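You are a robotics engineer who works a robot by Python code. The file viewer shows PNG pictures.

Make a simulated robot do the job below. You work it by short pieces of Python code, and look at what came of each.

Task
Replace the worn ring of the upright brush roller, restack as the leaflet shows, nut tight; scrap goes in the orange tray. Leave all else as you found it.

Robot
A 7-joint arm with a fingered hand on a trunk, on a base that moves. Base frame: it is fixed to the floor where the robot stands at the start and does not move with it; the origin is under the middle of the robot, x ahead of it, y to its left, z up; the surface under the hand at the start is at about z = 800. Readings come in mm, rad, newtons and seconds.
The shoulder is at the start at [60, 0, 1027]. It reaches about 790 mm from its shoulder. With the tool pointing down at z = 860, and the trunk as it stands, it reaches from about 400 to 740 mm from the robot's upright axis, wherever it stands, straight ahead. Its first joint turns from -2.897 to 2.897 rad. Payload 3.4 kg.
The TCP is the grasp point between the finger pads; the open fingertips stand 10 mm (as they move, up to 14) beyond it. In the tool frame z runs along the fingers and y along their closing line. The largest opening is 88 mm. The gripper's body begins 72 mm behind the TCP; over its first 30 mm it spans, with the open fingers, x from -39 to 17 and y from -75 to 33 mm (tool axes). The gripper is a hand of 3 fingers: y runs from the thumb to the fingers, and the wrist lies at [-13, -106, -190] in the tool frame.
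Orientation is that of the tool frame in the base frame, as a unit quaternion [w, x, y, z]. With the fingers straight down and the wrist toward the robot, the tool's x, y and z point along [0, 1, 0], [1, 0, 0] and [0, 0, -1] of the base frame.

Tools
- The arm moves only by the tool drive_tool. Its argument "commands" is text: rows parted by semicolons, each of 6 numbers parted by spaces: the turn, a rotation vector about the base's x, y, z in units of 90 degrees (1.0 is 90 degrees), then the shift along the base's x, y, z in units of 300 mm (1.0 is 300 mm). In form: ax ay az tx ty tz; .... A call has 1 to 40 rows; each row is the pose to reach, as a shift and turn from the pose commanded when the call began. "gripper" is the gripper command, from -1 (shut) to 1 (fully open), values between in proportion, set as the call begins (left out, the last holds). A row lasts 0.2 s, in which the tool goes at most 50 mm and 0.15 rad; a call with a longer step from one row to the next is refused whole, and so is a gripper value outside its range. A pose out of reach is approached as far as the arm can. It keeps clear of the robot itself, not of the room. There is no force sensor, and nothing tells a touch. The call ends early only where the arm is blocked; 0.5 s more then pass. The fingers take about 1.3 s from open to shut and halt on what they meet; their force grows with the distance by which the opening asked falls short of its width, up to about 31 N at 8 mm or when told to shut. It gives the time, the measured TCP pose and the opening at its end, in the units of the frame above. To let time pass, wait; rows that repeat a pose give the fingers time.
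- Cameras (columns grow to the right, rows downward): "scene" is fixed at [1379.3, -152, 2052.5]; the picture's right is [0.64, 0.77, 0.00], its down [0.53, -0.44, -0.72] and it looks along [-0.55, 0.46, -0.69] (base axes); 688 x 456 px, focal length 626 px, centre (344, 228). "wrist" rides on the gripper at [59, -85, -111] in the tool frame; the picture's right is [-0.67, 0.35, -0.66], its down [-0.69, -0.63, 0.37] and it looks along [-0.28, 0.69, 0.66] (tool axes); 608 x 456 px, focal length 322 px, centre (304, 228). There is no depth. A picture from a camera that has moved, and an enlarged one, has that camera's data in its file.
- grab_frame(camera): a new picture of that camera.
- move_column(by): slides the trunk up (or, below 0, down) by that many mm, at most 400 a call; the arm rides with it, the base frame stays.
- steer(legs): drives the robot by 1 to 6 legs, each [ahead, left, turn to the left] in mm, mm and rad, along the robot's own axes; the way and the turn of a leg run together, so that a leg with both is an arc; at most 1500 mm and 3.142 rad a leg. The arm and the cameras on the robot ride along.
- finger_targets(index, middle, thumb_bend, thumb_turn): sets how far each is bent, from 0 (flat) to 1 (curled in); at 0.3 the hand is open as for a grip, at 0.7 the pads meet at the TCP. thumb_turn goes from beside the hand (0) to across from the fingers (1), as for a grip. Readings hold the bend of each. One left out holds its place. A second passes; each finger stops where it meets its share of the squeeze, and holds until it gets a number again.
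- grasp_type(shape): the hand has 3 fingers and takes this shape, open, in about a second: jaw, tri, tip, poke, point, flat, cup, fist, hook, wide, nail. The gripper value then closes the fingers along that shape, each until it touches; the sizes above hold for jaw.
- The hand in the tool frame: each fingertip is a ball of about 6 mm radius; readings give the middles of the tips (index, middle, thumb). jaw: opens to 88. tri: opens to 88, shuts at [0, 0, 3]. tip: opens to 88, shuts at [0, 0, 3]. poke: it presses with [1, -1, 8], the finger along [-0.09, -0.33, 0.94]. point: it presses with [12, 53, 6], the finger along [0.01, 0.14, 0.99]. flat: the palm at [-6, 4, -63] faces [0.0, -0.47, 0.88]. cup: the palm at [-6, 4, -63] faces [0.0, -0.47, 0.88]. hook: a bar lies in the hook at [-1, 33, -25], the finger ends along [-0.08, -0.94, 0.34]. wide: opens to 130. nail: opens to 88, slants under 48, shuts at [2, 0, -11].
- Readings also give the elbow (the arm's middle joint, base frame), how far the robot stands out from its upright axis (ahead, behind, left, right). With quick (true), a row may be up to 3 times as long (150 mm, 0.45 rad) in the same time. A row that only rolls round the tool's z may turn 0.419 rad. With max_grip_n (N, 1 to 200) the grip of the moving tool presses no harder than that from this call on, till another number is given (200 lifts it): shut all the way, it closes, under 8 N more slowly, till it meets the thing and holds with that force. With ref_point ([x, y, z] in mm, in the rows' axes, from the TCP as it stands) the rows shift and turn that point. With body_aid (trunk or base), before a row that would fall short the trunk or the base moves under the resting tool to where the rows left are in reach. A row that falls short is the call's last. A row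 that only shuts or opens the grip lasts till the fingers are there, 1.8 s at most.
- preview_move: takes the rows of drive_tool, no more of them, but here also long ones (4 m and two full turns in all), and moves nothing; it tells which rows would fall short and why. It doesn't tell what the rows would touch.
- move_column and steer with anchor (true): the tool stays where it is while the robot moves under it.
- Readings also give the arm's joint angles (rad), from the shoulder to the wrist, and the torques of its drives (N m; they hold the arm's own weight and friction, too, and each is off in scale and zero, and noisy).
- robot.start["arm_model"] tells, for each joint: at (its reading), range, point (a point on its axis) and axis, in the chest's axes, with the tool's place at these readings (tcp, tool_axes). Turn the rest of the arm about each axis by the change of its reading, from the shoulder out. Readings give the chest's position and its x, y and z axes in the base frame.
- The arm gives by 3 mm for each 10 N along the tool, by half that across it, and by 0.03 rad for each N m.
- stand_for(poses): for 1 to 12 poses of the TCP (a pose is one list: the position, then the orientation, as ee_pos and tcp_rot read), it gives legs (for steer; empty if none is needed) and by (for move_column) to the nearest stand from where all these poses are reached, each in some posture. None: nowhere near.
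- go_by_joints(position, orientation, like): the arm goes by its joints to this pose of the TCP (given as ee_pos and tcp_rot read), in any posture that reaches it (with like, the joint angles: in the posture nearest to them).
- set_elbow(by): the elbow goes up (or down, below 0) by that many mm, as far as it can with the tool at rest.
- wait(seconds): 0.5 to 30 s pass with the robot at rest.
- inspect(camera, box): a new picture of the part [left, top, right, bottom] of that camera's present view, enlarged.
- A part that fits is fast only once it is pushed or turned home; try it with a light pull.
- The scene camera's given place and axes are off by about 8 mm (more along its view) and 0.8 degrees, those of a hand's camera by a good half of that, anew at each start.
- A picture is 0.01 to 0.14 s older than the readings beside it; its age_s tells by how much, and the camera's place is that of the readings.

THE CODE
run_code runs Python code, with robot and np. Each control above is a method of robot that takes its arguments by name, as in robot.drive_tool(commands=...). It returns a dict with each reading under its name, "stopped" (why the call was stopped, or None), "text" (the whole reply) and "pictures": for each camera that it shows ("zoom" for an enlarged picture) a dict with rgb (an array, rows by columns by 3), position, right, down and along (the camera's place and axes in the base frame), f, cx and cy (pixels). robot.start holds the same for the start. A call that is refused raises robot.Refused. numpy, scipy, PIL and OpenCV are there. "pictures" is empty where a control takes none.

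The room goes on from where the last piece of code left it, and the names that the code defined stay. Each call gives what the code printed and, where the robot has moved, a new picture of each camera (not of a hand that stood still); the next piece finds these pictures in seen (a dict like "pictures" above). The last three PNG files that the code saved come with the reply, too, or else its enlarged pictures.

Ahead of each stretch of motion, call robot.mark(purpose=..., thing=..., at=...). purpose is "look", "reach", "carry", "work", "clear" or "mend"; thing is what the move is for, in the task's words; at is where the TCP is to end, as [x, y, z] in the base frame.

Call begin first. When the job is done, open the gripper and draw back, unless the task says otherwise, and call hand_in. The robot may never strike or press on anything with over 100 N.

Request:
begin()

```text
The code runs in /workdir/runs/start0.
t: 0.0
ee_pos: [313.9, 285.3, 1034.0]
tcp_rot: [0.001, 0.707, 0.707, 0.0]
grip_width: 87.4
shape: jaw
bend: [0.3, 0.3, 0.3, 0.97]
fingertips: [[5.2, 49.2, 2.5], [-9.1, 49.5, 2.9], [-0.2, -50.1, 0.8]]
joint angles: [-0.939, -0.115, 0.122, 2.004, -0.651, 1.011, 1.349]
joint torques: [-0.25, -5.16, -0.04, -4.91, -0.36, -0.21, 0.07]
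elbow: [61.1, 4.2, 1291.2]
trunk travel left (down, up): [-500.0, 90.0]
robot x, y, heading: [-3.6, -4.2, 0.003]
stands out: [378.0, 245.0, 363.0, 236.0]
chest position: [-0.9, 1.1, 1026.8]
chest axes: [[1.0, 0.0, 0.0007], [0.0, 1.0, -0.0009], [-0.0007, 0.0009, 1.0]]
at 0 s; pictures: scene, wrist
```

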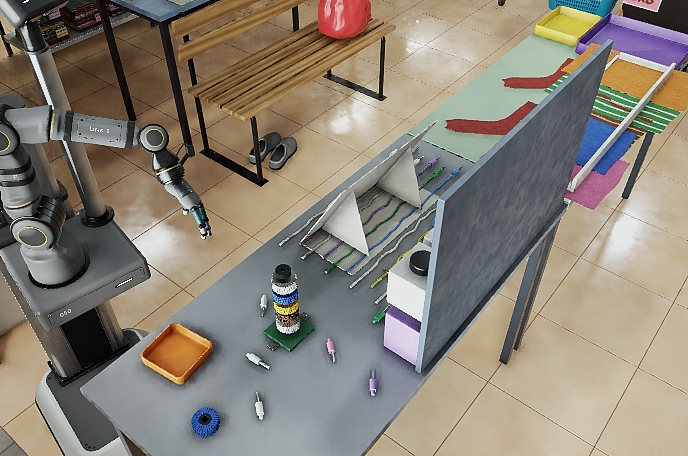

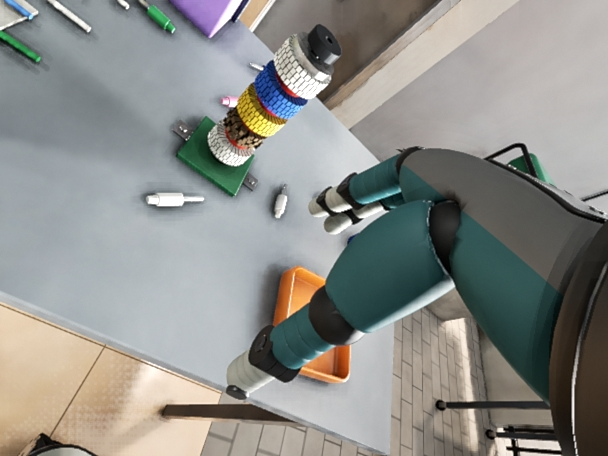

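```python
print(robot.start.keys())
for k,v in robot.start.items():
    if k not in('pictures','text'): print(k,v)
for c,p in robot.start['pictures'].items():
    print(c,{k:v for k,v in p.items() if k!='rgb'})
from PIL import Image
def zoom(cam,box,name):
    r=robot.inspect(camera=cam,box=box)
    p=r['pictures']['zoom']
    Image.fromarray(p['rgb']).save(name)
    return p
z1=zoom('scene',[240,250,340,365],'z1.png')
z2=zoom('scene',[270,110,470,300],'z2.png')
z3=zoom('wrist',[160,10,370,210],'z3.png')
print({k:v for k,v in z1.items() if k!='rgb'}, z1['rgb'].shape)
```

```text
dict_keys(['stopped', 'text', 't', 'ee_pos', 'tcp_rot', 'grip_width', 'shape', 'bend', 'fingertips', 'joint angles', 'joint torques', 'elbow', 'trunk travel left (down, up)', 'robot x, y, heading', 'stands out', 'chest position', 'chest axes', 'pictures', 'arm_model'])
stopped None
t 0.0
ee_pos [313.9, 285.3, 1034.0]
tcp_rot [0.001, 0.707, 0.707, 0.0]
grip_width 87.4
shape jaw
bend [0.3, 0.3, 0.3, 0.97]
fingertips [[5.2, 49.2, 2.5], [-9.1, 49.5, 2.9], [-0.2, -50.1, 0.8]]
joint angles [-0.939, -0.115, 0.122, 2.004, -0.651, 1.011, 1.349]
joint torques [-0.25, -5.16, -0.04, -4.91, -0.36, -0.21, 0.07]
elbow [61.1, 4.2, 1291.2]
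trunk travel left (down, up) [-500.0, 90.0]
robot x, y, heading [-3.6, -4.2, 0.003]
stands out [378.0, 245.0, 363.0, 236.0]
chest position [-0.9, 1.1, 1026.8]
chest axes [[1.0, 0.0, 0.0007], [0.0, 1.0, -0.0009], [-0.0007, 0.0009, 1.0]]
arm_model {'at': [-0.93846, -0.11589, 0.12305, 2.00364, -0.65118, 1.01107, 1.34984], 'range': [[-2.86234, 2.86234], [-1.46608, 2.05949], [-2.56563, 2.56563], [0.03491, 2.56563], [-2.86234, 2.86234], [-2.00713, 2.00713], [-3.00197, 3.00197]], 'point': [[60.6, -0.8, -153.2], [60.7, -0.9, 0.3], [55.4, -8.3, 77.9], [59.7, 4.3, 262.9], [111.0, 96.0, 264.4], [209.7, 270.7, 198.5], [251.8, 270.7, 142.6]], 'axis': [[-0.0007, 0.0009, -1.0], [-0.8066, 0.5911, 0.0011], [-0.0677, -0.0942, 0.9932], [-0.8726, 0.4883, -0.0132], [0.4676, 0.8271, -0.3119], [-0.7797, 0.2197, -0.5863], [0.6012, 0.0007, -0.7991]], 'slides': [False, False, False, False, False, False, False], 'tcp': [315.5, 283.6, 8.6], 'tool_axes': [[0.0, 1.0, 0.0009], [1.0, 0.0, -0.0008], [-0.0008, 0.0009, -1.0]]}
scene {'position': array([1379.3, -152. , 2052.5]), 'right': array([0.6415, 0.7672, 0.    ]), 'down': array([ 0.531 , -0.444 , -0.7218]), 'along': array([-0.5537,  0.463 , -0.6922]), 'f': 626.4, 'cx': 344.0, 'cy': 228.0, 'age_s': 0.035}
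wrist {'position': array([ 229.6,  345.9, 1144.7]), 'right': array([ 0.3479, -0.6691,  0.6568]), 'down': array([-0.6281, -0.6865, -0.3667]), 'along': array([ 0.6961, -0.2849, -0.659 ]), 'f': 322.3, 'cx': 304.0, 'cy': 228.0, 'age_s': 0.038}
{'position': array([1379.3, -152. , 2052.5]), 'right': array([0.6415, 0.7672, 0.    ]), 'down': array([ 0.531 , -0.444 , -0.7218]), 'along': array([-0.5537,  0.463 , -0.6922]), 'f': 2483.9, 'cx': 558.1, 'cy': -87.2, 'age_s': 0.035} (456, 688, 3)
at 0 s; pictures: z1.png, z2.png, z3.png
```

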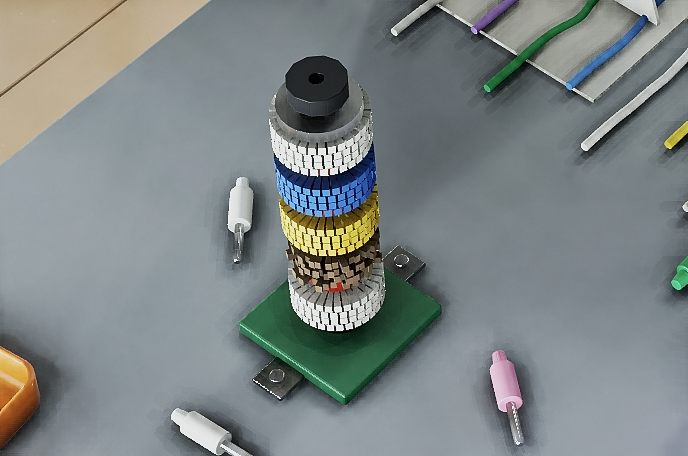

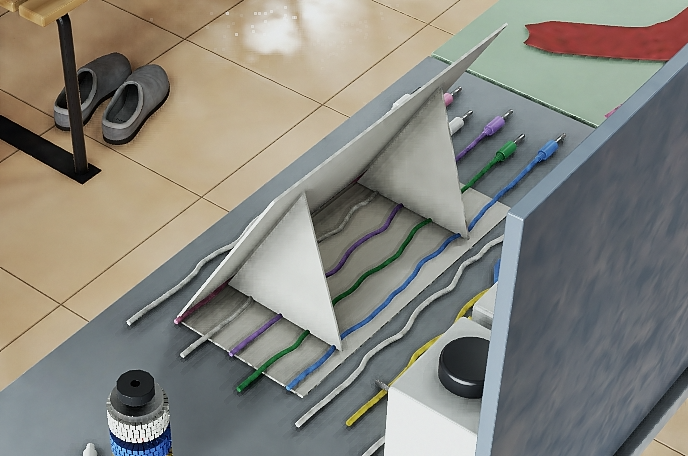

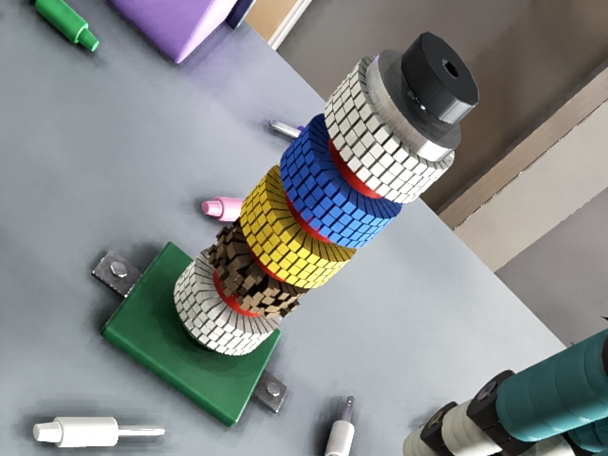

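```python
z4=zoom('scene',[120,300,300,456],'z1.png')
z5=zoom('scene',[180,395,235,450],'z2.png')
z6=zoom('wrist',[270,15,350,105],'z3.png')
def ray(p,u,v):
    d=np.array(p['along'])+np.array(p['right'])*(u-p['cx'])/p['f']+np.array(p['down'])*(v-p['cy'])/p['f']
    return np.array(p['position']),d/np.linalg.norm(d)
def onz(p,u,v,z):
    o,d=ray(p,u,v); return o+d*(z-o[2])/d[2]
def tri(*obs):
    A=np.zeros((3,3));b=np.zeros(3)
    for p,u,v in obs:
        o,d=ray(p,u,v);M=np.eye(3)-np.outer(d,d);A+=M;b+=M@o
    x=np.linalg.solve(A,b)
    res=[np.linalg.norm(np.cross(x-ray(p,u,v)[0],ray(p,u,v)[1])) for p,u,v in obs]
    return x.round(1),np.round(res,1)
def proj(p,X):
    d=np.array(X,float)-p['position'];z=d@p['along']
    return np.array([p['cx']+p['f']*(d@p['right'])/z,p['cy']+p['f']*(d@p['down'])/z])
S0=robot.start['pictures']['scene'];W0=robot.start['pictures']['wrist']
print('nut top',tri((z1,316,78),(z3,451,68)))
print('screw',tri((z1,401,260),(z3,119,268)),tri((z1,276,376),(z3,274,391)))
for n,(u,v) in dict(tray=(177,354),ring=(206,421),tabc=(82,387),w1=(263,303),w2=(257,360),w3=(259,405),pink=(331,348),purp=(373,382),lf1=(302,243),lf2=(352,275)).items():
    print(n,onz(S0,u,v,800).round())
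```

```text
nut top (array([ 567. ,  357.7, 1019.7]), array([8.4, 8.4]))
screw (array([557.6, 414.3, 800.6]), array([9.3, 9.3])) (array([580.7, 300.6, 798.8]), array([8.2, 8.2]))
tray [455. 101. 800.]
ring [652.  63. 800.]
tabc [ 396. -110.  800.]
w1 [457. 348. 800.]
w2 [592. 238. 800.]
w3 [693. 174. 800.]
pink [678. 394. 800.]
purp [813. 409. 800.]
lf1 [348. 556. 800.]
lf2 [531. 586. 800.]
at 0 s; pictures: z1.png, z2.png, z3.png
```

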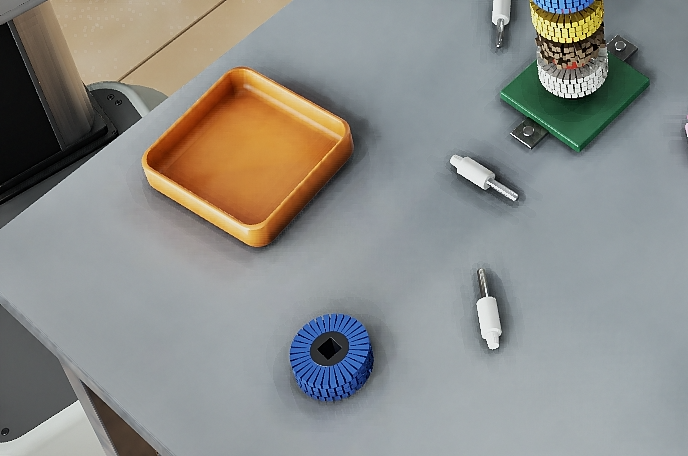

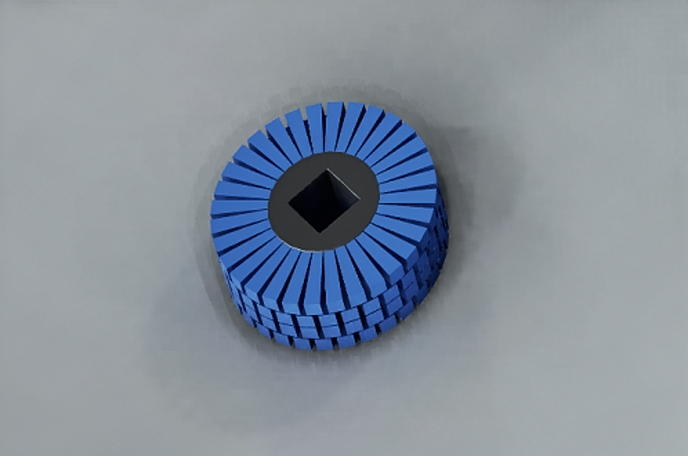

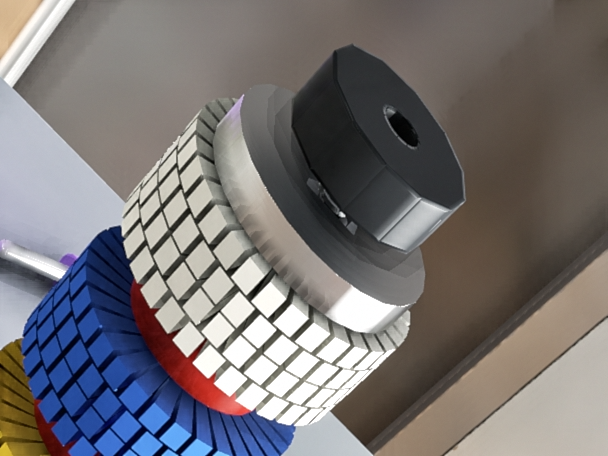

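```python
from scipy.spatial.transform import Rotation as Rot
from scipy.optimize import least_squares
import cv2, pickle
np.set_printoptions(suppress=True,precision=3,linewidth=160)
for n,(u,v) in dict(a=(177,320),b=(302,395),g1=(340,350),g2=(467,238),g1f=(228,283),g2f=(357,182),c=(505,205)).items():
    print(n,onz(z2,u,v,800).round())
for n,(u,v) in dict(c0=(82,387),e1=(180,310),e2=(270,240),e3=(400,137),f1=(130,445),bk=(365,455),bk2=(425,378),box1=(385,345),box2=(415,366)).items():
    print(n,onz(S0,u,v,800).round())
for z in (900,950,1000,1050):
    print(z,onz(z2,505,25,z).round(),onz(z2,303,193,z).round(),onz(z2,443,92,z).round())
for n,(u,v) in dict(e1=(0,292),e2=(200,370),e3=(390,454),e4=(394,320)).items():
    print(n,onz(W0,u,v,800).round())
AM=robot.start['arm_model']
def Rq(q): return Rot.from_quat([q[1],q[2],q[3],q[0]]).as_matrix()
def qR(R):
    q=Rot.from_matrix(R).as_quat(); return [q[3],q[0],q[1],q[2]]
def fk(q,pts=False):
    R=np.eye(3);t=np.zeros(3);P=[]
    for i in range(7):
        a=np.array(AM['axis'][i]);a/=np.linalg.norm(a);p=np.array(AM['point'][i])
        P.append(R@p+t)
        Ri=Rot.from_rotvec(a*(q[i]-AM['at'][i])).as_matrix()
        t=R@(p-Ri@p)+t;R=R@Ri
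    out=R@np.array(AM['tcp'])+t,R@np.array(AM['tool_axes']).T
    return (out+(np.array(P),)) if pts else out
print(fk(robot.start['joint angles'],True))
T=np.array(AM['tool_axes']).T
for i in range(7): print(i,T.T@(np.array(AM['point'][i])-AM['tcp']),T.T@np.array(AM['axis'][i]))
z7=zoom('scene',[120,110,250,250],'z1.png')
z8=zoom('scene',[0,200,200,456],'z2.png')
```

```text
a [347. 552. 800.]
b [530. 588. 800.]
g1 [506. 666. 800.]
g2 [463. 915. 800.]
g1f [336. 636. 800.]
g2f [295. 882. 800.]
c [449. 996. 800.]
c0 [ 396. -110.  800.]
e1 [341. 173. 800.]
e2 [281. 493. 800.]
e3 [ 156. 1119.  800.]
f1 [596. -89. 800.]
bk [933. 278. 800.]
bk2 [882. 508. 800.]
box1 [755. 500. 800.]
box2 [844. 513. 800.]
900 [ 265. 1173.  900.] [356. 737. 900.] [ 319. 1003.  900.]
950 [ 313. 1115.  950.] [400. 698. 950.] [365. 953. 950.]
1000 [ 361. 1058. 1000.] [ 444.  660. 1000.] [ 411.  903. 1000.]
1050 [ 410. 1000. 1050.] [ 489.  621. 1050.] [ 457.  853. 1050.]
e1 [292. 399. 800.]
e2 [332. 222. 800.]
e3 [392. -94. 800.]
e4 [594. -51. 800.]
(array([315.571, 283.396,   8.106]), array([[-0.   ,  1.   , -0.002],
       [ 1.   ,  0.   , -0.   ],
       [-0.   , -0.002, -1.   ]]), array([[  60.6  ,   -0.8  , -153.2  ],
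       [  60.7  ,   -0.9  ,    0.3  ],
       [  55.445,   -8.247,   77.908],
       [  59.867,    4.47 ,  262.897],
       [ 111.214,   96.146,  264.268],
       [ 209.95 ,  270.732,  198.121],
       [ 251.998,  270.664,  142.182]]))
0 [-284.546 -254.771  161.748] [0. 0. 1.]
1 [-284.507 -254.793    8.248] [ 0.591 -0.807  0.   ]
2 [-291.838 -260.155  -69.355] [-0.093 -0.068 -0.993]
3 [-279.071 -256.003 -254.347] [ 0.488 -0.873  0.014]
4 [-187.37  -204.705 -255.805] [0.827 0.468 0.312]
5 [ -12.729 -105.952 -189.827] [ 0.219 -0.779  0.587]
6 [ -12.779  -63.807 -133.961] [-0.     0.602  0.799]
at 0 s; pictures: z1.png, z2.png
```

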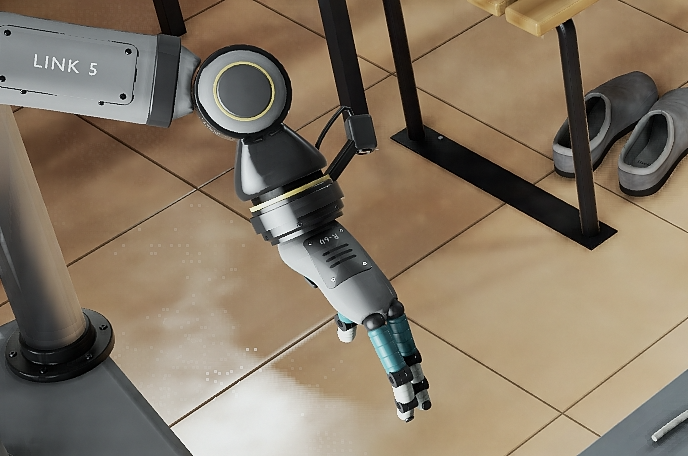

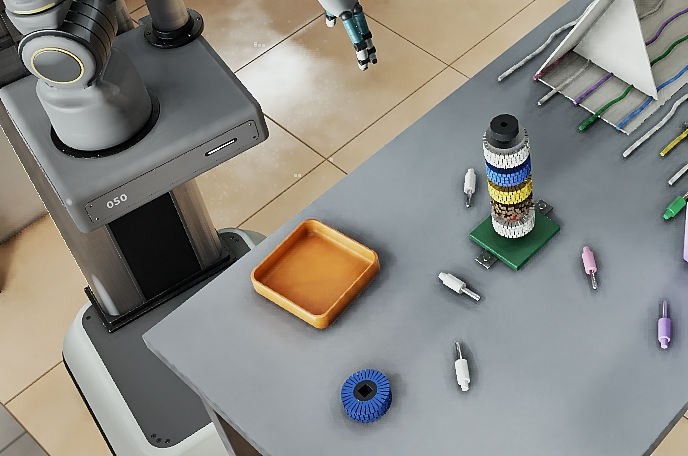

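```python
for z in (840,860,880): print(z,[onz(z8,u,v,z).round() for u,v in [(262,112),(85,205),(0,90),(205,40),(105,125)]])
print('floor',[onz(S0,u,v,0).round() for u,v in [(262,184),(205,152),(270,155),(503,363),(190,160)]])
print('base',[onz(z8,u,v,250).round() for u,v in [(65,350),(140,450),(262,237),(215,420)]])
def Rz(a): return Rot.from_euler('z',a,degrees=True).as_matrix()
corn=np.array([[347,552,800],[270,965,800],[385,1030,1020],[462,617,1020]],float)
im=W0['rgb'].copy()
for (bx,by,h),col in zip([(65,240,30),(65,240,38),(60,200,30)],[(255,0,0),(0,255,0),(0,0,255)]):
    R=Rz(h);p=dict(W0);p['position']=R@W0['position']+[bx,by,0]
    for k in('right','down','along'):p[k]=R@W0[k]
    uv=np.array([proj(p,c) for c in corn]);print(h,uv.round().tolist(),R@robot.start['ee_pos']+[bx,by,0])
    cv2.polylines(im,[uv.astype(np.int32)],True,col,2)
Image.fromarray(im).save('z1.png')
```

```text
840 [array([178., 174., 840.]), array([181., -93., 840.]), array([-118., -109.,  840.]), array([-23., 178., 840.]), array([ 54., -15., 840.])]
860 [array([197., 169., 860.]), array([201., -94., 860.]), array([ -93., -109.,  860.]), array([  1., 172., 860.]), array([ 76., -17., 860.])]
880 [array([217., 164., 880.]), array([220., -95., 880.]), array([ -69., -110.,  880.]), array([ 24., 167., 880.]), array([ 97., -19., 880.])]
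floor [array([-780., 1108.,    0.]), array([-1202.,  1025.,     0.]), array([-954., 1280.,    0.]), array([ 710., 1209.,    0.]), array([-1192.,   927.,     0.])]
base [array([ -97., -219.,  250.]), array([ 176., -192.,  250.]), array([-98., 175., 250.]), array([206., -70., 250.])]
30 [[287.0, 361.0], [108.0, 70.0], [259.0, -109.0], [458.0, 233.0]] [ 194.195  644.027 1034.   ]
38 [[320.0, 375.0], [192.0, 103.0], [337.0, -28.0], [491.0, 269.0]] [ 136.708  658.076 1034.   ]
30 [[277.0, 329.0], [101.0, 43.0], [248.0, -136.0], [443.0, 199.0]] [ 189.195  604.027 1034.   ]
at 0 s; pictures: z1.png
```

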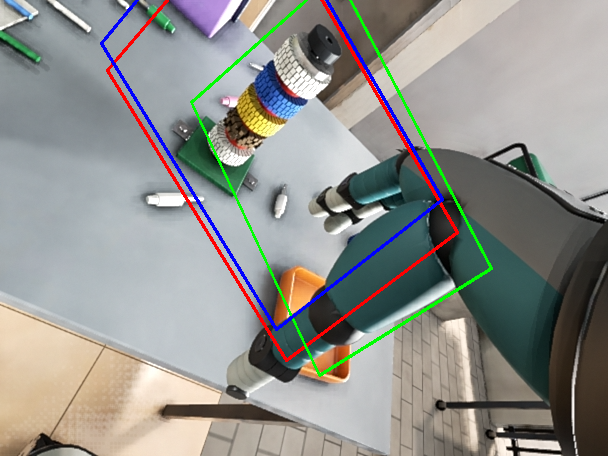

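```python
mask=np.zeros((456,608),np.uint8)
cv2.fillPoly(mask,[np.array([(305,205),(345,175),(410,145),(500,165),(608,215),(608,456),(550,456),(545,400),(450,290),(380,330),(245,402),(222,385),(235,355),(320,290),(345,245),(322,232)],np.int32)],1)
aa,bb=np.meshgrid(np.linspace(0,1,21),np.linspace(0,1,15))
G=corn[0]+aa.reshape(-1,1)*(corn[1]-corn[0])+bb.reshape(-1,1)*(corn[3]-corn[0])
def vis(p):
    n=0
    for g in G:
        u,v=proj(p,g)
        if 0<=u<608 and 0<=v<456 and not mask[int(v),int(u)]: n+=1
    return n/len(G)
out=[]
for bx in (30,50):
  for by in (120,160,200,240):
    for h in (30,35,40,45,50,55,60):
        R=Rz(h);p=dict(W0);p['position']=R@W0['position']+[bx,by,0]
        for k in('right','down','along'):p[k]=R@W0[k]
        out.append((round(vis(p),2),bx,by,h))
print(sorted(out)[::-1][:15])
out=[]
for tx in (180,220,260):
  for ty in (400,450,500,550):
    for h in (40,45,50,55,60,65,70):
        R=Rz(h);p=dict(W0);p['position']=R@(W0['position']-robot.start['ee_pos'])+[tx,ty,1034]
        for k in('right','down','along'):p[k]=R@W0[k]
        out.append((round(vis(p),2),tx,ty,h))
print(sorted(out)[::-1][:25])
lo,hi=np.array(AM['range']).T
def ik(p,R,q0,chest,head=0,w=0.02):
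    Rb=Rz(head);pl=Rb.T@(np.array(p,float)-chest);Rl=Rb.T@R
    def f(q):
        t,M=fk(q);return np.r_[(t-pl)/100,Rot.from_matrix(M@Rl.T).as_rotvec(),w*(q-q0)*0.1]
    s=least_squares(f,np.clip(q0,lo+.051,hi-.051),bounds=(lo+.05,hi-.05));e=f(s.x)
    return s.x,np.linalg.norm(e[:3])*100,np.linalg.norm(e[3:6])
def Rtool(psi,th=0):
    "psi: heading of tool x (90 = standard), th: tilt of the fingers toward that heading"
    s,c=np.sin(np.radians(th)),np.cos(np.radians(th))
    return Rz(psi)@np.array([[c,0,s],[0,-1,0],[s,0,-c]])
print(Rtool(90))
q0=np.array(robot.start['joint angles'])
for ch,hd in [([0,0,1117],0),([50,220,1027],10),([50,220,1117],10)]:
    print(ch)
    for rng in (range(100,-41,-20),range(100,241,20)):
        q=q0.copy()
        for psi in rng:
            q,e,er=ik([567,358,1012],Rtool(psi),q,np.array(ch),hd);print(psi,q.round(2),round(e,1),round(er,2))
```

```text
[(0.72, 50, 160, 35), (0.71, 50, 120, 40), (0.71, 50, 120, 35), (0.71, 30, 120, 40), (0.71, 30, 120, 35), (0.7, 50, 200, 30), (0.7, 50, 160, 30), (0.7, 30, 200, 30), (0.7, 30, 160, 35), (0.7, 30, 160, 30), (0.69, 50, 200, 35), (0.67, 50, 240, 30), (0.67, 50, 160, 40), (0.67, 30, 240, 30), (0.67, 30, 200, 35)]
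[(0.89, 260, 400, 70), (0.87, 220, 400, 65), (0.86, 260, 450, 70), (0.86, 260, 400, 65), (0.85, 260, 450, 65), (0.84, 260, 500, 65), (0.84, 220, 400, 70), (0.83, 260, 500, 60), (0.83, 220, 450, 65), (0.83, 220, 450, 60), (0.83, 180, 400, 65), (0.83, 180, 400, 60), (0.82, 260, 500, 70), (0.82, 220, 400, 60), (0.81, 260, 550, 60), (0.81, 260, 450, 60), (0.81, 220, 500, 60), (0.81, 180, 450, 60), (0.8, 260, 400, 60), (0.8, 220, 500, 55), (0.79, 260, 550, 65), (0.79, 260, 550, 55), (0.79, 260, 500, 55), (0.79, 220, 450, 70), (0.79, 180, 450, 55)]
[[ 0.  1.  0.]
 [ 1. -0.  0.]
 [ 0.  0. -1.]]
[0, 0, 1117]
100 [-0.59  0.83  0.16  1.06 -0.62  0.75  0.85] 0.0 0.0
80 [-0.72  0.95  0.05  0.86 -0.65  1.    1.18] 0.0 0.0
60 [-0.78  1.29  0.01  0.24 -0.63  1.43  1.33] 0.6 0.01
40 [-0.81  1.3  -0.13  0.24 -0.52  1.5   1.63] 6.8 0.15
20 [-0.83  1.3  -0.3   0.24 -0.33  1.55  1.91] 13.3 0.29
0 [-0.83  1.3  -0.47  0.24 -0.06  1.61  2.19] 19.3 0.42
-20 [-0.82  1.3  -0.67  0.24  0.28  1.65  2.47] 24.4 0.53
-40 [-0.79  1.31 -0.93  0.24  0.72  1.69  2.78] 27.8 0.61
100 [-0.59  0.83  0.16  1.06 -0.62  0.75  0.85] 0.0 0.0
120 [-0.38  0.83  0.4   1.12 -0.55  0.63  0.39] 0.0 0.0
140 [-0.19  0.94  0.67  1.04 -0.46  0.68 -0.14] 0.0 0.0
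160 [-0.15  1.11  0.86  0.81 -0.39  0.9  -0.63] 0.0 0.0
180 [-0.34  1.35  0.97  0.24 -0.38  1.29 -1.08] 1.5 0.03
200 [-0.33  1.36  1.02  0.24 -0.37  1.35 -1.39] 7.8 0.17
220 [-0.33  1.37  1.11  0.24 -0.45  1.43 -1.68] 14.2 0.31
240 [-0.34  1.37  1.23  0.24 -0.63  1.51 -1.97] 20.2 0.44
[50, 220, 1027]
100 [-0.24  0.12 -0.15  1.82 -0.07  0.56  0.14] 0.0 0.0
80 [-0.4   0.15 -0.22  1.78 -0.45  0.69  0.81] 0.0 0.0
60 [-0.5   0.24 -0.27  1.68 -0.58  0.92  1.24] 0.0 0.0
40 [-0.56  0.37 -0.31  1.51 -0.57  1.17  1.52] 0.0 0.0
20 [-0.56  0.52 -0.34  1.3  -0.48  1.43  1.74] 0.0 0.0
0 [-0.51  0.7  -0.37  1.03 -0.37  1.7   1.94] 0.0 0.0
-20 [-0.54  0.94 -0.71  0.71 -0.    1.96  2.07] 0.4 0.01
-40 [-0.46  0.87 -0.54  0.76  0.    1.96  2.43] 4.9 0.15
100 [-0.24  0.12 -0.15  1.82 -0.07  0.56  0.14] 0.0 0.0
120 [-0.05  0.16 -0.06  1.77  0.38  0.63 -0.59] 0.0 0.0
140 [ 0.09  0.24  0.02  1.66  0.6   0.84 -1.09] 0.0 0.0
160 [ 0.17  0.37  0.07  1.49  0.64  1.09 -1.41] 0.0 0.0
180 [ 0.21  0.52  0.12  1.27  0.6   1.35 -1.64] 0.0 0.0
200 [ 0.2   0.7   0.16  0.99  0.52  1.62 -1.83] 0.0 0.0
220 [ 0.13  0.93  0.18  0.61  0.43  1.93 -2.01] 0.0 0.0
240 [ 0.23  0.97  0.63  0.62  0.    1.96 -2.19] 4.3 0.11
[50, 220, 1117]
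100 [ 0.05  0.26  0.15  1.96 -0.32  0.3   0.37] 0.0 0.0
80 [-0.25  0.28 -0.06  1.92 -0.71  0.47  1.11] 0.0 0.0
60 [-0.38  0.35 -0.13  1.82 -0.76  0.72  1.49] 0.0 0.0
40 [-0.44  0.47 -0.16  1.66 -0.69  0.99  1.73] 0.0 0.0
20 [-0.46  0.6  -0.18  1.45 -0.57  1.25  1.93] 0.0 0.0
0 [-0.44  0.75 -0.2   1.21 -0.44  1.5   2.12] 0.0 0.0
-20 [-0.38  0.91 -0.21  0.94 -0.3   1.75  2.32] 0.0 0.0
-40 [-0.37  1.08 -0.42  0.67 -0.    1.96  2.51] 0.6 0.02
100 [ 0.05  0.26  0.15  1.96 -0.32  0.3   0.37] 0.0 0.0
120 [ 0.63  0.36  0.72  1.92 -0.05  0.33 -0.33] 0.0 0.0
140 [ 0.87  0.56  0.97  1.81 -0.03  0.51 -0.77] 0.0 0.0
160 [ 0.88  0.74  1.05  1.64 -0.08  0.76 -1.08] 0.0 0.0
180 [ 0.81  0.9   1.07  1.43 -0.14  1.05 -1.34] 0.0 0.0
200 [ 0.67  1.03  1.07  1.18 -0.21  1.35 -1.58] 0.0 0.0
220 [ 0.5   1.14  1.06  0.9  -0.3   1.66 -1.84] 0.0 0.0
240 [ 0.26  1.23  0.94  0.55 -0.34  1.96 -2.17] 0.0 0.0
at 0 s; pictures: none, as the robot has not moved
```

```python
ST={'r':robot.start}
def upd(r):
    ST['r']=r
    return r
def show(r=None):
    r=r or ST['r']
    R=Rq(r['tcp_rot'])
    print('t',r['t'],'stop',r['stopped'],'pos',r['ee_pos'],'psi %.1f'%np.degrees(np.arctan2(R[0,1],-R[1,1])),'z',R[:,2].round(3),'w',r['grip_width'],'q',r['joint angles'])
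CMD={'p':np.array(robot.start['ee_pos'],float),'R':Rq(robot.start['tcp_rot'])}
def rows_for(poses):
    out=[]
    for p,R in poses:
        rv=Rot.from_matrix(R@CMD['R'].T).as_rotvec()/(np.pi/2);t=(np.array(p)-CMD['p'])/300
        out.append(' '.join('%.5f'%v for v in np.r_[rv,t]))
    return '; '.join(out)
def seg(p0,R0,p1,R1,step=40,ang=0.13,n=None,ease=False):
    p0=np.array(p0,float);p1=np.array(p1,float)
    rv=Rot.from_matrix(R1@R0.T).as_rotvec()
    n=n or max(1,int(np.ceil(max(np.linalg.norm(p1-p0)/step,np.linalg.norm(rv)/ang))))
    return [(p0+(p1-p0)*s,Rot.from_rotvec(rv*s).as_matrix()@R0) for s in np.arange(1,n+1)/n]
def drive(poses,**kw):
    r=upd(robot.drive_tool(commands=rows_for(poses),**kw))
    CMD['p']=np.array(poses[-1][0],float);CMD['R']=poses[-1][1]
    show(r)
    if r['stopped']: print('!!',r['text'])
    return r
# keep sharp start views of the roller
keep={}
keep['w_top']=robot.inspect(camera='wrist',box=[250,15,360,125])['pictures']['zoom']
keep['w_mid']=robot.inspect(camera='wrist',box=[200,70,310,180])['pictures']['zoom']
keep['w_low']=robot.inspect(camera='wrist',box=[160,100,270,210])['pictures']['zoom']
P=seg(CMD['p'],CMD['R'],[245,200,1060],Rtool(145))
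print(robot.preview_move(commands=rows_for(P))['text'])
robot.mark(purpose='look',thing='leaflet',at=[256,460,1060])
r=drive(P)
print(r['text'])
keep['a']=r['pictures']
r=upd(robot.steer(legs=[[68,214,0.175]]))
print(r['text'])
```

```text
every row is in reach
fingertips at the last pose, as now bent (base frame): [[270.0, 242.0, 1059.0], [282.0, 235.0, 1058.0], [217.0, 158.0, 1060.0]]
t 2.2 stop None pos [244.4, 199.1, 1061.4] psi 145.1 z [-0.006  0.002 -1.   ] w 87.5 q [-1.283, -0.778, -0.377, 2.368, -0.305, 0.873, 0.08]
t: 2.2
ee_pos: [244.4, 199.1, 1061.4]
tcp_rot: [-0.003, 0.3, 0.954, 0.0]
grip_width: 87.5
shape: jaw
bend: [0.3, 0.3, 0.3, 0.97]
fingertips: [[5.2, 49.2, 2.5], [-9.1, 49.5, 2.9], [-0.2, -50.1, 0.8]]
joint angles: [-1.283, -0.778, -0.377, 2.368, -0.305, 0.873, 0.08]
joint torques: [-0.33, 1.32, 1.26, -5.13, 0.04, -0.49, 0.11]
elbow: [28.3, -157.4, 1237.5]
joints allow a turn about the tool's z of: [2.967, -2.618]
trunk travel left (down, up): [-500.0, 90.0]
robot x, y, heading: [-3.6, -4.2, 0.003]
stands out: [296.0, 245.0, 263.0, 237.0]
chest position: [-1.0, 0.7, 1027.2]
chest axes: [[1.0, 0.0, 0.0008], [0.0, 1.0, -0.0005], [-0.0008, 0.0005, 1.0]]
t: 4.2
ee_pos: [257.2, 458.2, 1060.3]
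tcp_rot: [-0.003, 0.216, 0.976, 0.0]
grip_width: 87.5
shape: jaw
bend: [0.3, 0.3, 0.3, 0.97]
fingertips: [[5.2, 49.2, 2.5], [-9.1, 49.5, 2.9], [-0.2, -50.1, 0.8]]
joint angles: [-1.283, -0.778, -0.377, 2.37, -0.305, 0.871, 0.08]
joint torques: [-0.33, 1.14, 1.35, -5.03, 0.01, -0.57, 0.07]
elbow: [102.5, 67.4, 1233.0]
trunk travel left (down, up): [-500.0, 90.0]
robot x, y, heading: [51.0, 216.5, 0.177]
stands out: [296.0, 261.0, 273.0, 274.0]
chest position: [50.0, 218.4, 1027.5]
chest axes: [[0.9849, 0.1732, 0.0007], [-0.1732, 0.9849, -0.0006], [-0.0008, 0.0005, 1.0]]
at 4 s; pictures: scene, wrist, 010_zoom.png, 011_zoom.png, 012_zoom.png
```

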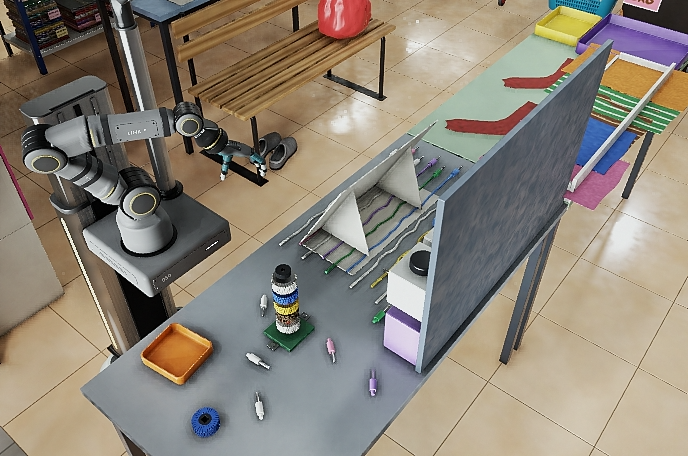

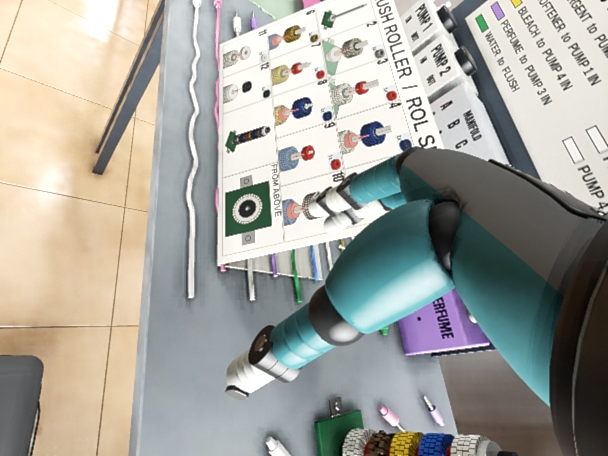

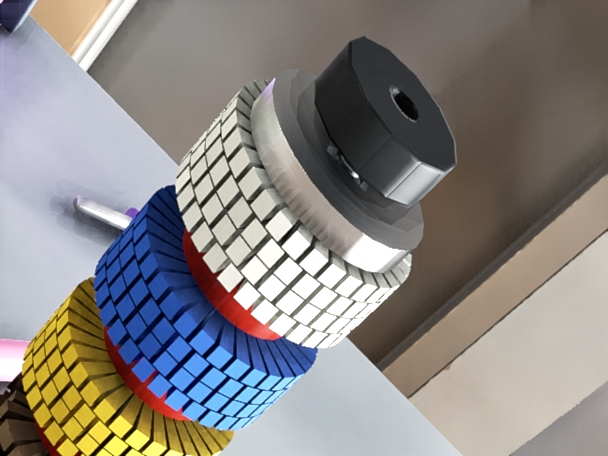

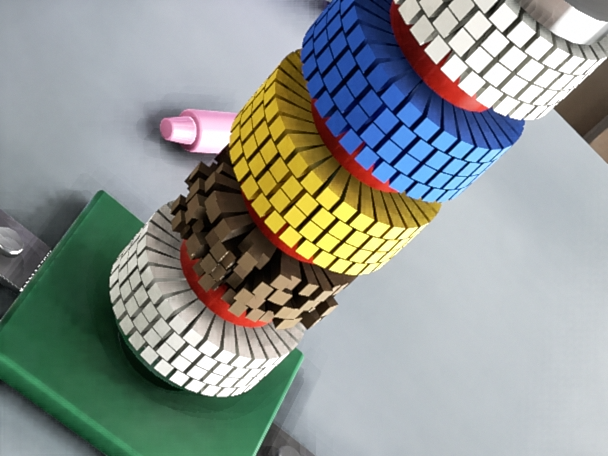

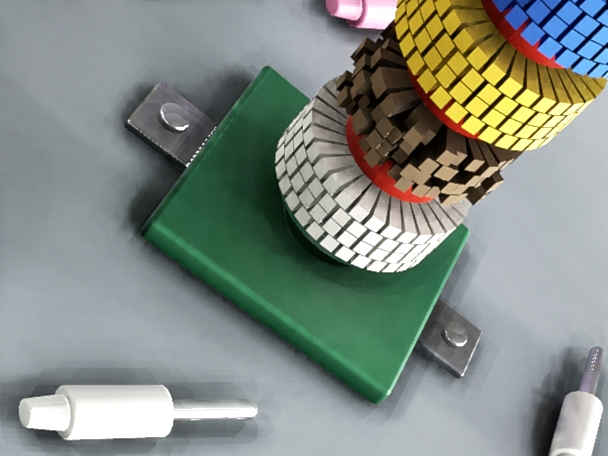

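```python
keep['b']=dict(seen)
W1=seen['wrist']
tiles=[]
for box in [[210,-0,340,100],[300,0,430,100],[210,80,340,180],[300,80,430,180],[210,170,340,270],[300,150,430,250]]:
    tiles.append(robot.inspect(camera='wrist',box=box)['pictures']['zoom'])
# leaflet plane
A=onz(W1,218,266,802);B=onz(W1,222,43,802);print(A,B)
ex=(A-B)/np.linalg.norm(A-B);back=np.cross([0,0,1],ex);print(ex,back)
def rect(pics,O,e1,e2,w,h,s):
    U,V=np.meshgrid(np.arange(int(w*s))/s,np.arange(int(h*s))/s)
    X=O+U[...,None]*e1+V[...,None]*e2
    out=np.zeros(U.shape+(3,),np.uint8)
    for p in pics:
        d=X-p['position'];z=d@p['along'];u=(p['cx']+p['f']*(d@p['right'])/z-.5).astype(np.float32);v=(p['cy']+p['f']*(d@p['down'])/z-.5).astype(np.float32)
        m=(u>=1)&(v>=1)&(u<p['rgb'].shape[1]-2)&(v<p['rgb'].shape[0]-2)&(z>0)
        out[m]=cv2.remap(p['rgb'],u,v,cv2.INTER_CUBIC)[m]
    return out
up=back*np.sin(np.radians(30))+np.array([0,0,1])*np.cos(np.radians(30))
L=np.linalg.norm(A-B)
img=rect([W1]+tiles,B+up*300-ex*10,ex,-up,L+20,310,3.5)
Image.fromarray(img).save('z1.png');print(img.shape)
```

```text
[333.816 572.587 802.   ] [ 262.991 1000.25   802.   ]
[ 0.163 -0.987  0.   ] [ 0.987  0.163 -0.   ]
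(1085, 1587, 3)
at 4 s; pictures: z1.png
```

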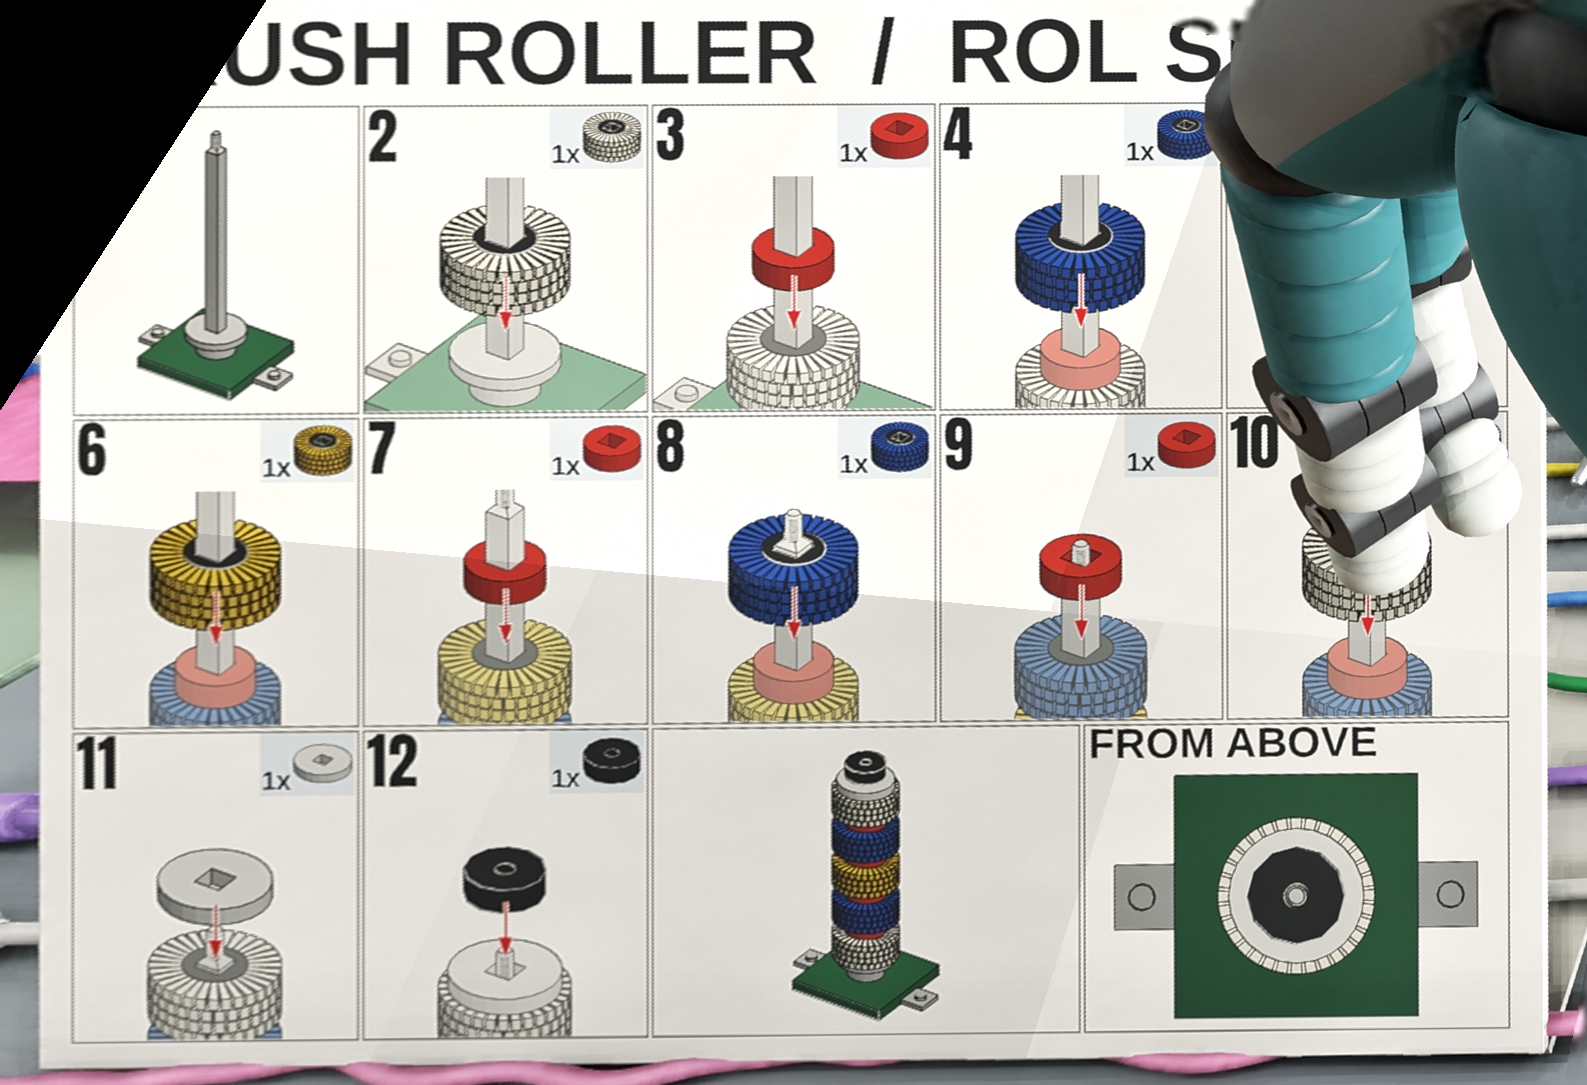

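```python
O=B+up*300-ex*10
def lz(x0,y0,x1,y1,s=12):
    pts=np.array([proj(W1,O+ex*x/3.5-up*y/3.5) for x in(x0,x1) for y in(y0,y1)])
    box=[max(0,pts[:,0].min()-2),max(0,pts[:,1].min()-2),pts[:,0].max()+2,pts[:,1].max()+2]
    p=robot.inspect(camera='wrist',box=[int(b) for b in box])['pictures']['zoom']
    return rect([p],O+ex*x0/3.5-up*y0/3.5,ex,-up,(x1-x0)/3.5,(y1-y0)/3.5,s)
a=[lz(120,110,330,410,8),lz(420,420,630,720,8),lz(690,420,900,720,8),lz(120,740,330,1040,8),lz(400,740,610,1040,8),lz(760,740,970,1040,8)]
Image.fromarray(np.vstack([np.hstack(a[:3]),np.hstack(a[3:])])).save('z1.png')
Image.fromarray(lz(1100,760,1490,1030,10)).save('z2.png')
keep['b_roller']=zoom('wrist',[300,380,510,456],'z3.png')
```

```text
at 4 s; pictures: z1.png, z2.png, z3.png
```

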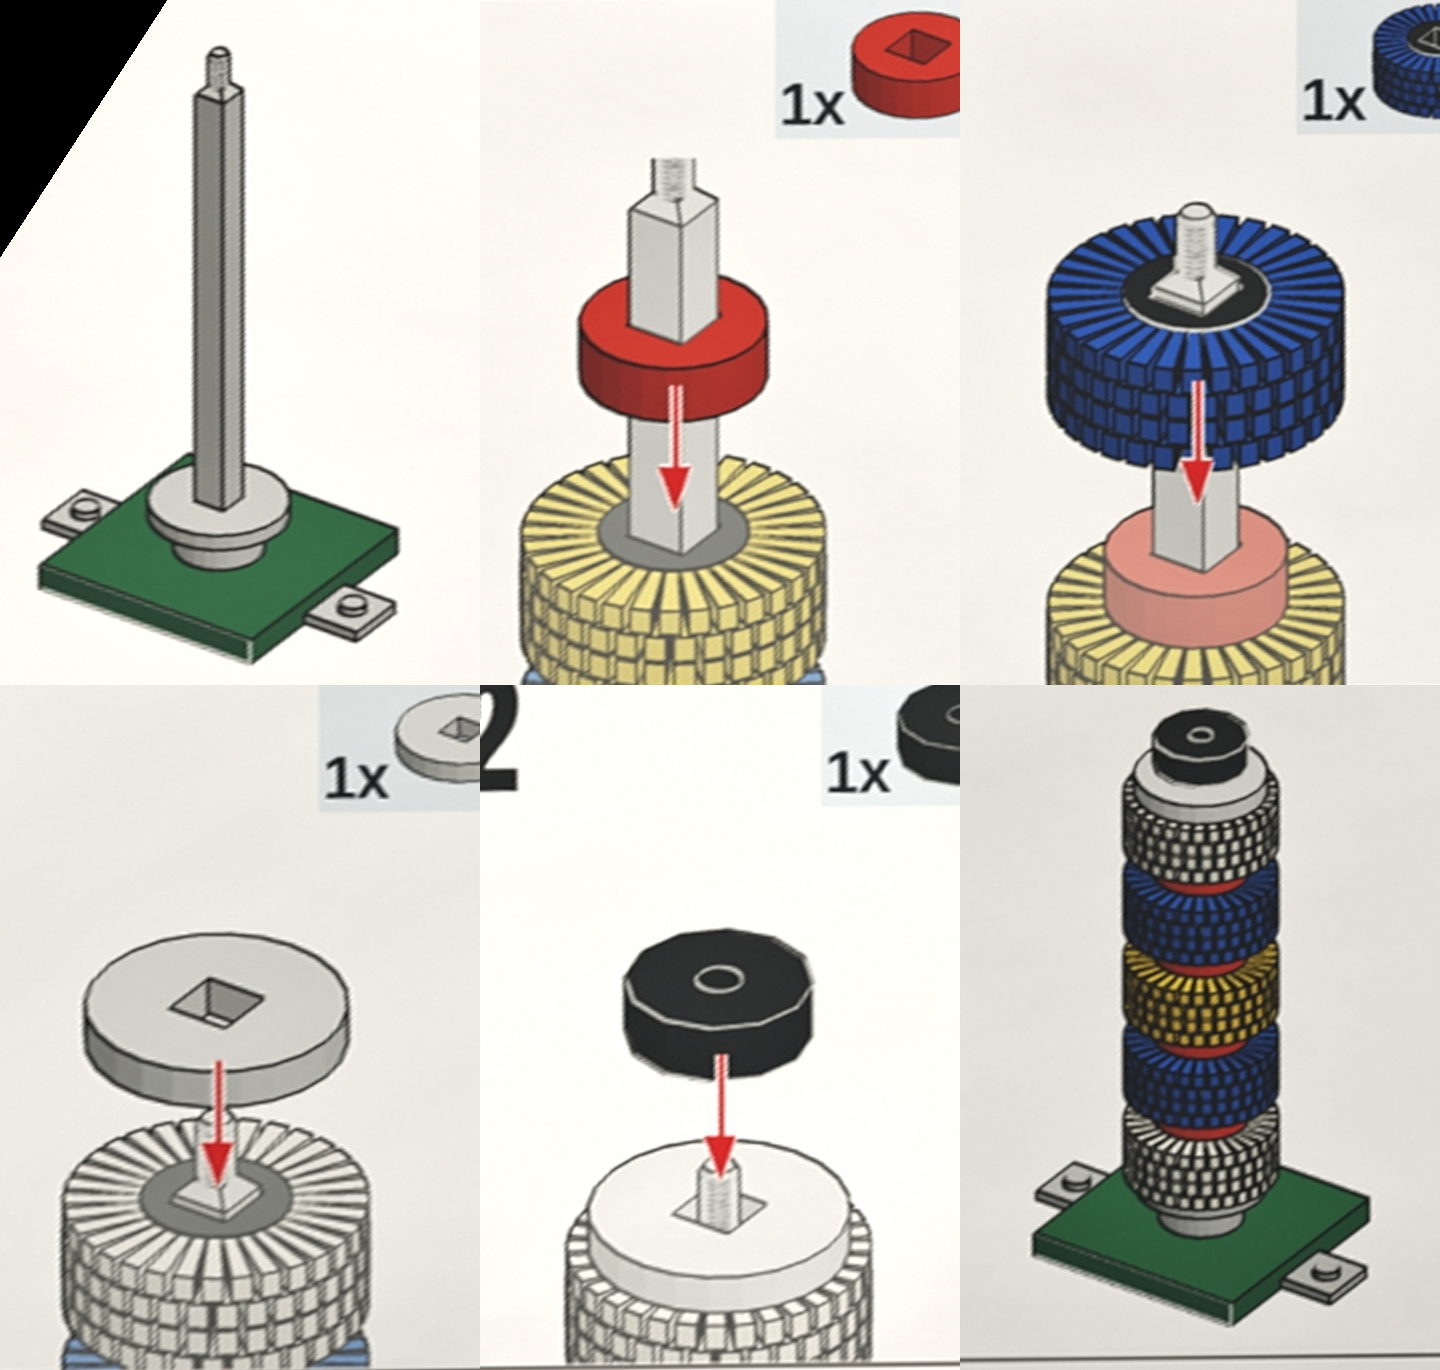

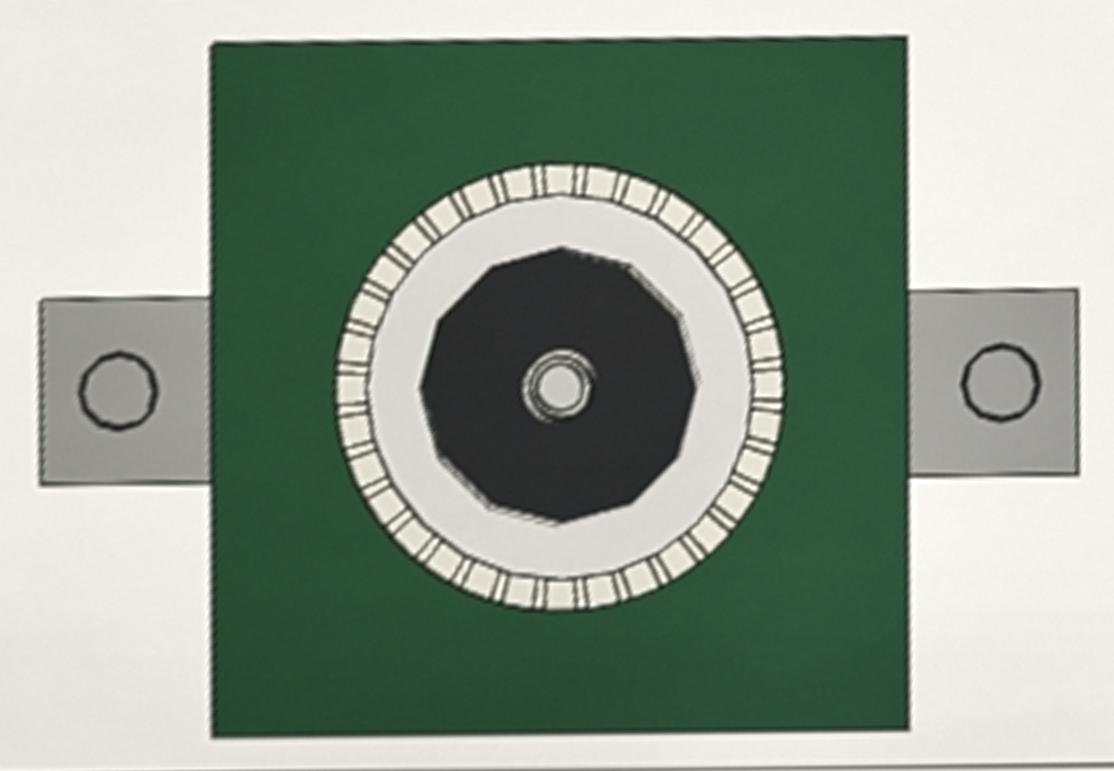

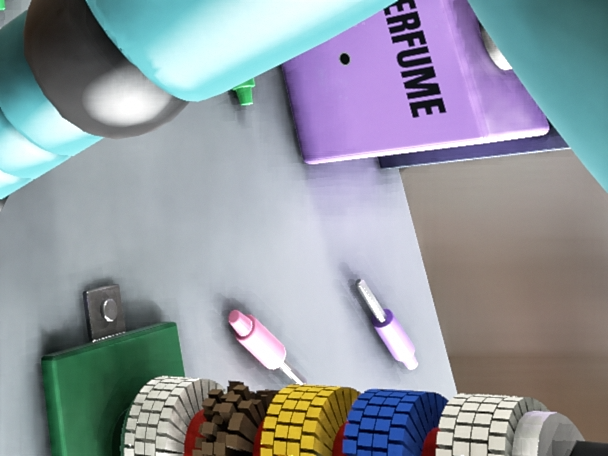

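```python
def mount(r,p):
    R=Rq(r['tcp_rot']);C=np.array([p['right'],p['down'],p['along']]).T
    return R.T@(p['position']-r['ee_pos']),R.T@C
for r_,p_ in [(robot.start,W0),(ST['r'],W1)]:
    t,M=mount(r_,p_);print(t,Rot.from_matrix(M).as_rotvec())
R1=ST['r']
CMD['p']=Rz(np.degrees(0.174))@np.array([245,200,1060.])+[50.5,217.5,0];CMD['R']=Rtool(155)
print(CMD['p'])
CMD['p']=np.array([257.6,458.8,1059.5])
robot.mark(purpose='reach',thing='nut',at=[567,358,1022])
P=seg(CMD['p'],CMD['R'],[480,375,1080],Rtool(75),ang=0.14)
r=drive(P,gripper=0.3)
print(r['text'])
t,M=mount(r,r['pictures']['wrist']);print(t,Rot.from_matrix(M).as_rotvec())
keep['c']=r['pictures'];R2=r
```

```text
[  60.443  -84.143 -110.905] [-0.724  0.819  2.282]
[  57.116  -84.772 -111.057] [-0.729  0.816  2.284]
[ 257.176  456.895 1060.   ]
t 7.4 stop None pos [480.4, 372.0, 1080.2] psi 75.0 z [ 0.  0. -1.] w 57.7 q [-0.663, -0.147, -0.274, 1.885, -0.595, 1.005, 1.045]
t: 7.4
ee_pos: [480.4, 372.0, 1080.2]
tcp_rot: [0.0, 0.793, 0.609, 0.0]
grip_width: 57.7
shape: jaw
bend: [0.44, 0.44, 0.44, 0.99]
fingertips: [[5.0, 34.4, 4.5], [-8.9, 35.3, 3.4], [0.1, -35.1, 3.3]]
joint angles: [-0.663, -0.147, -0.274, 1.885, -0.595, 1.005, 1.045]
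joint torques: [0.07, -4.23, 0.0, -5.2, -0.24, -0.45, 0.03]
elbow: [112.2, 217.0, 1288.0]
joints allow a turn about the tool's z of: [1.571, -2.618]
trunk travel left (down, up): [-500.0, 90.0]
robot x, y, heading: [51.1, 216.3, 0.177]
stands out: [504.0, 261.0, 273.0, 274.0]
chest position: [50.3, 218.3, 1027.7]
chest axes: [[0.9849, 0.1731, 0.0005], [-0.1731, 0.9849, -0.0006], [-0.0006, 0.0006, 1.0]]
Traceback (most recent call last):
  File "code9", line 14, in <module>
    t,M=mount(r,r['pictures']['wrist']);print(t,Rot.from_matrix(M).as_rotvec())
                ~~~~~~~~~~~~~^^^^^^^^^
KeyError: 'wrist'
at 7 s; pictures: scene, wrist
```

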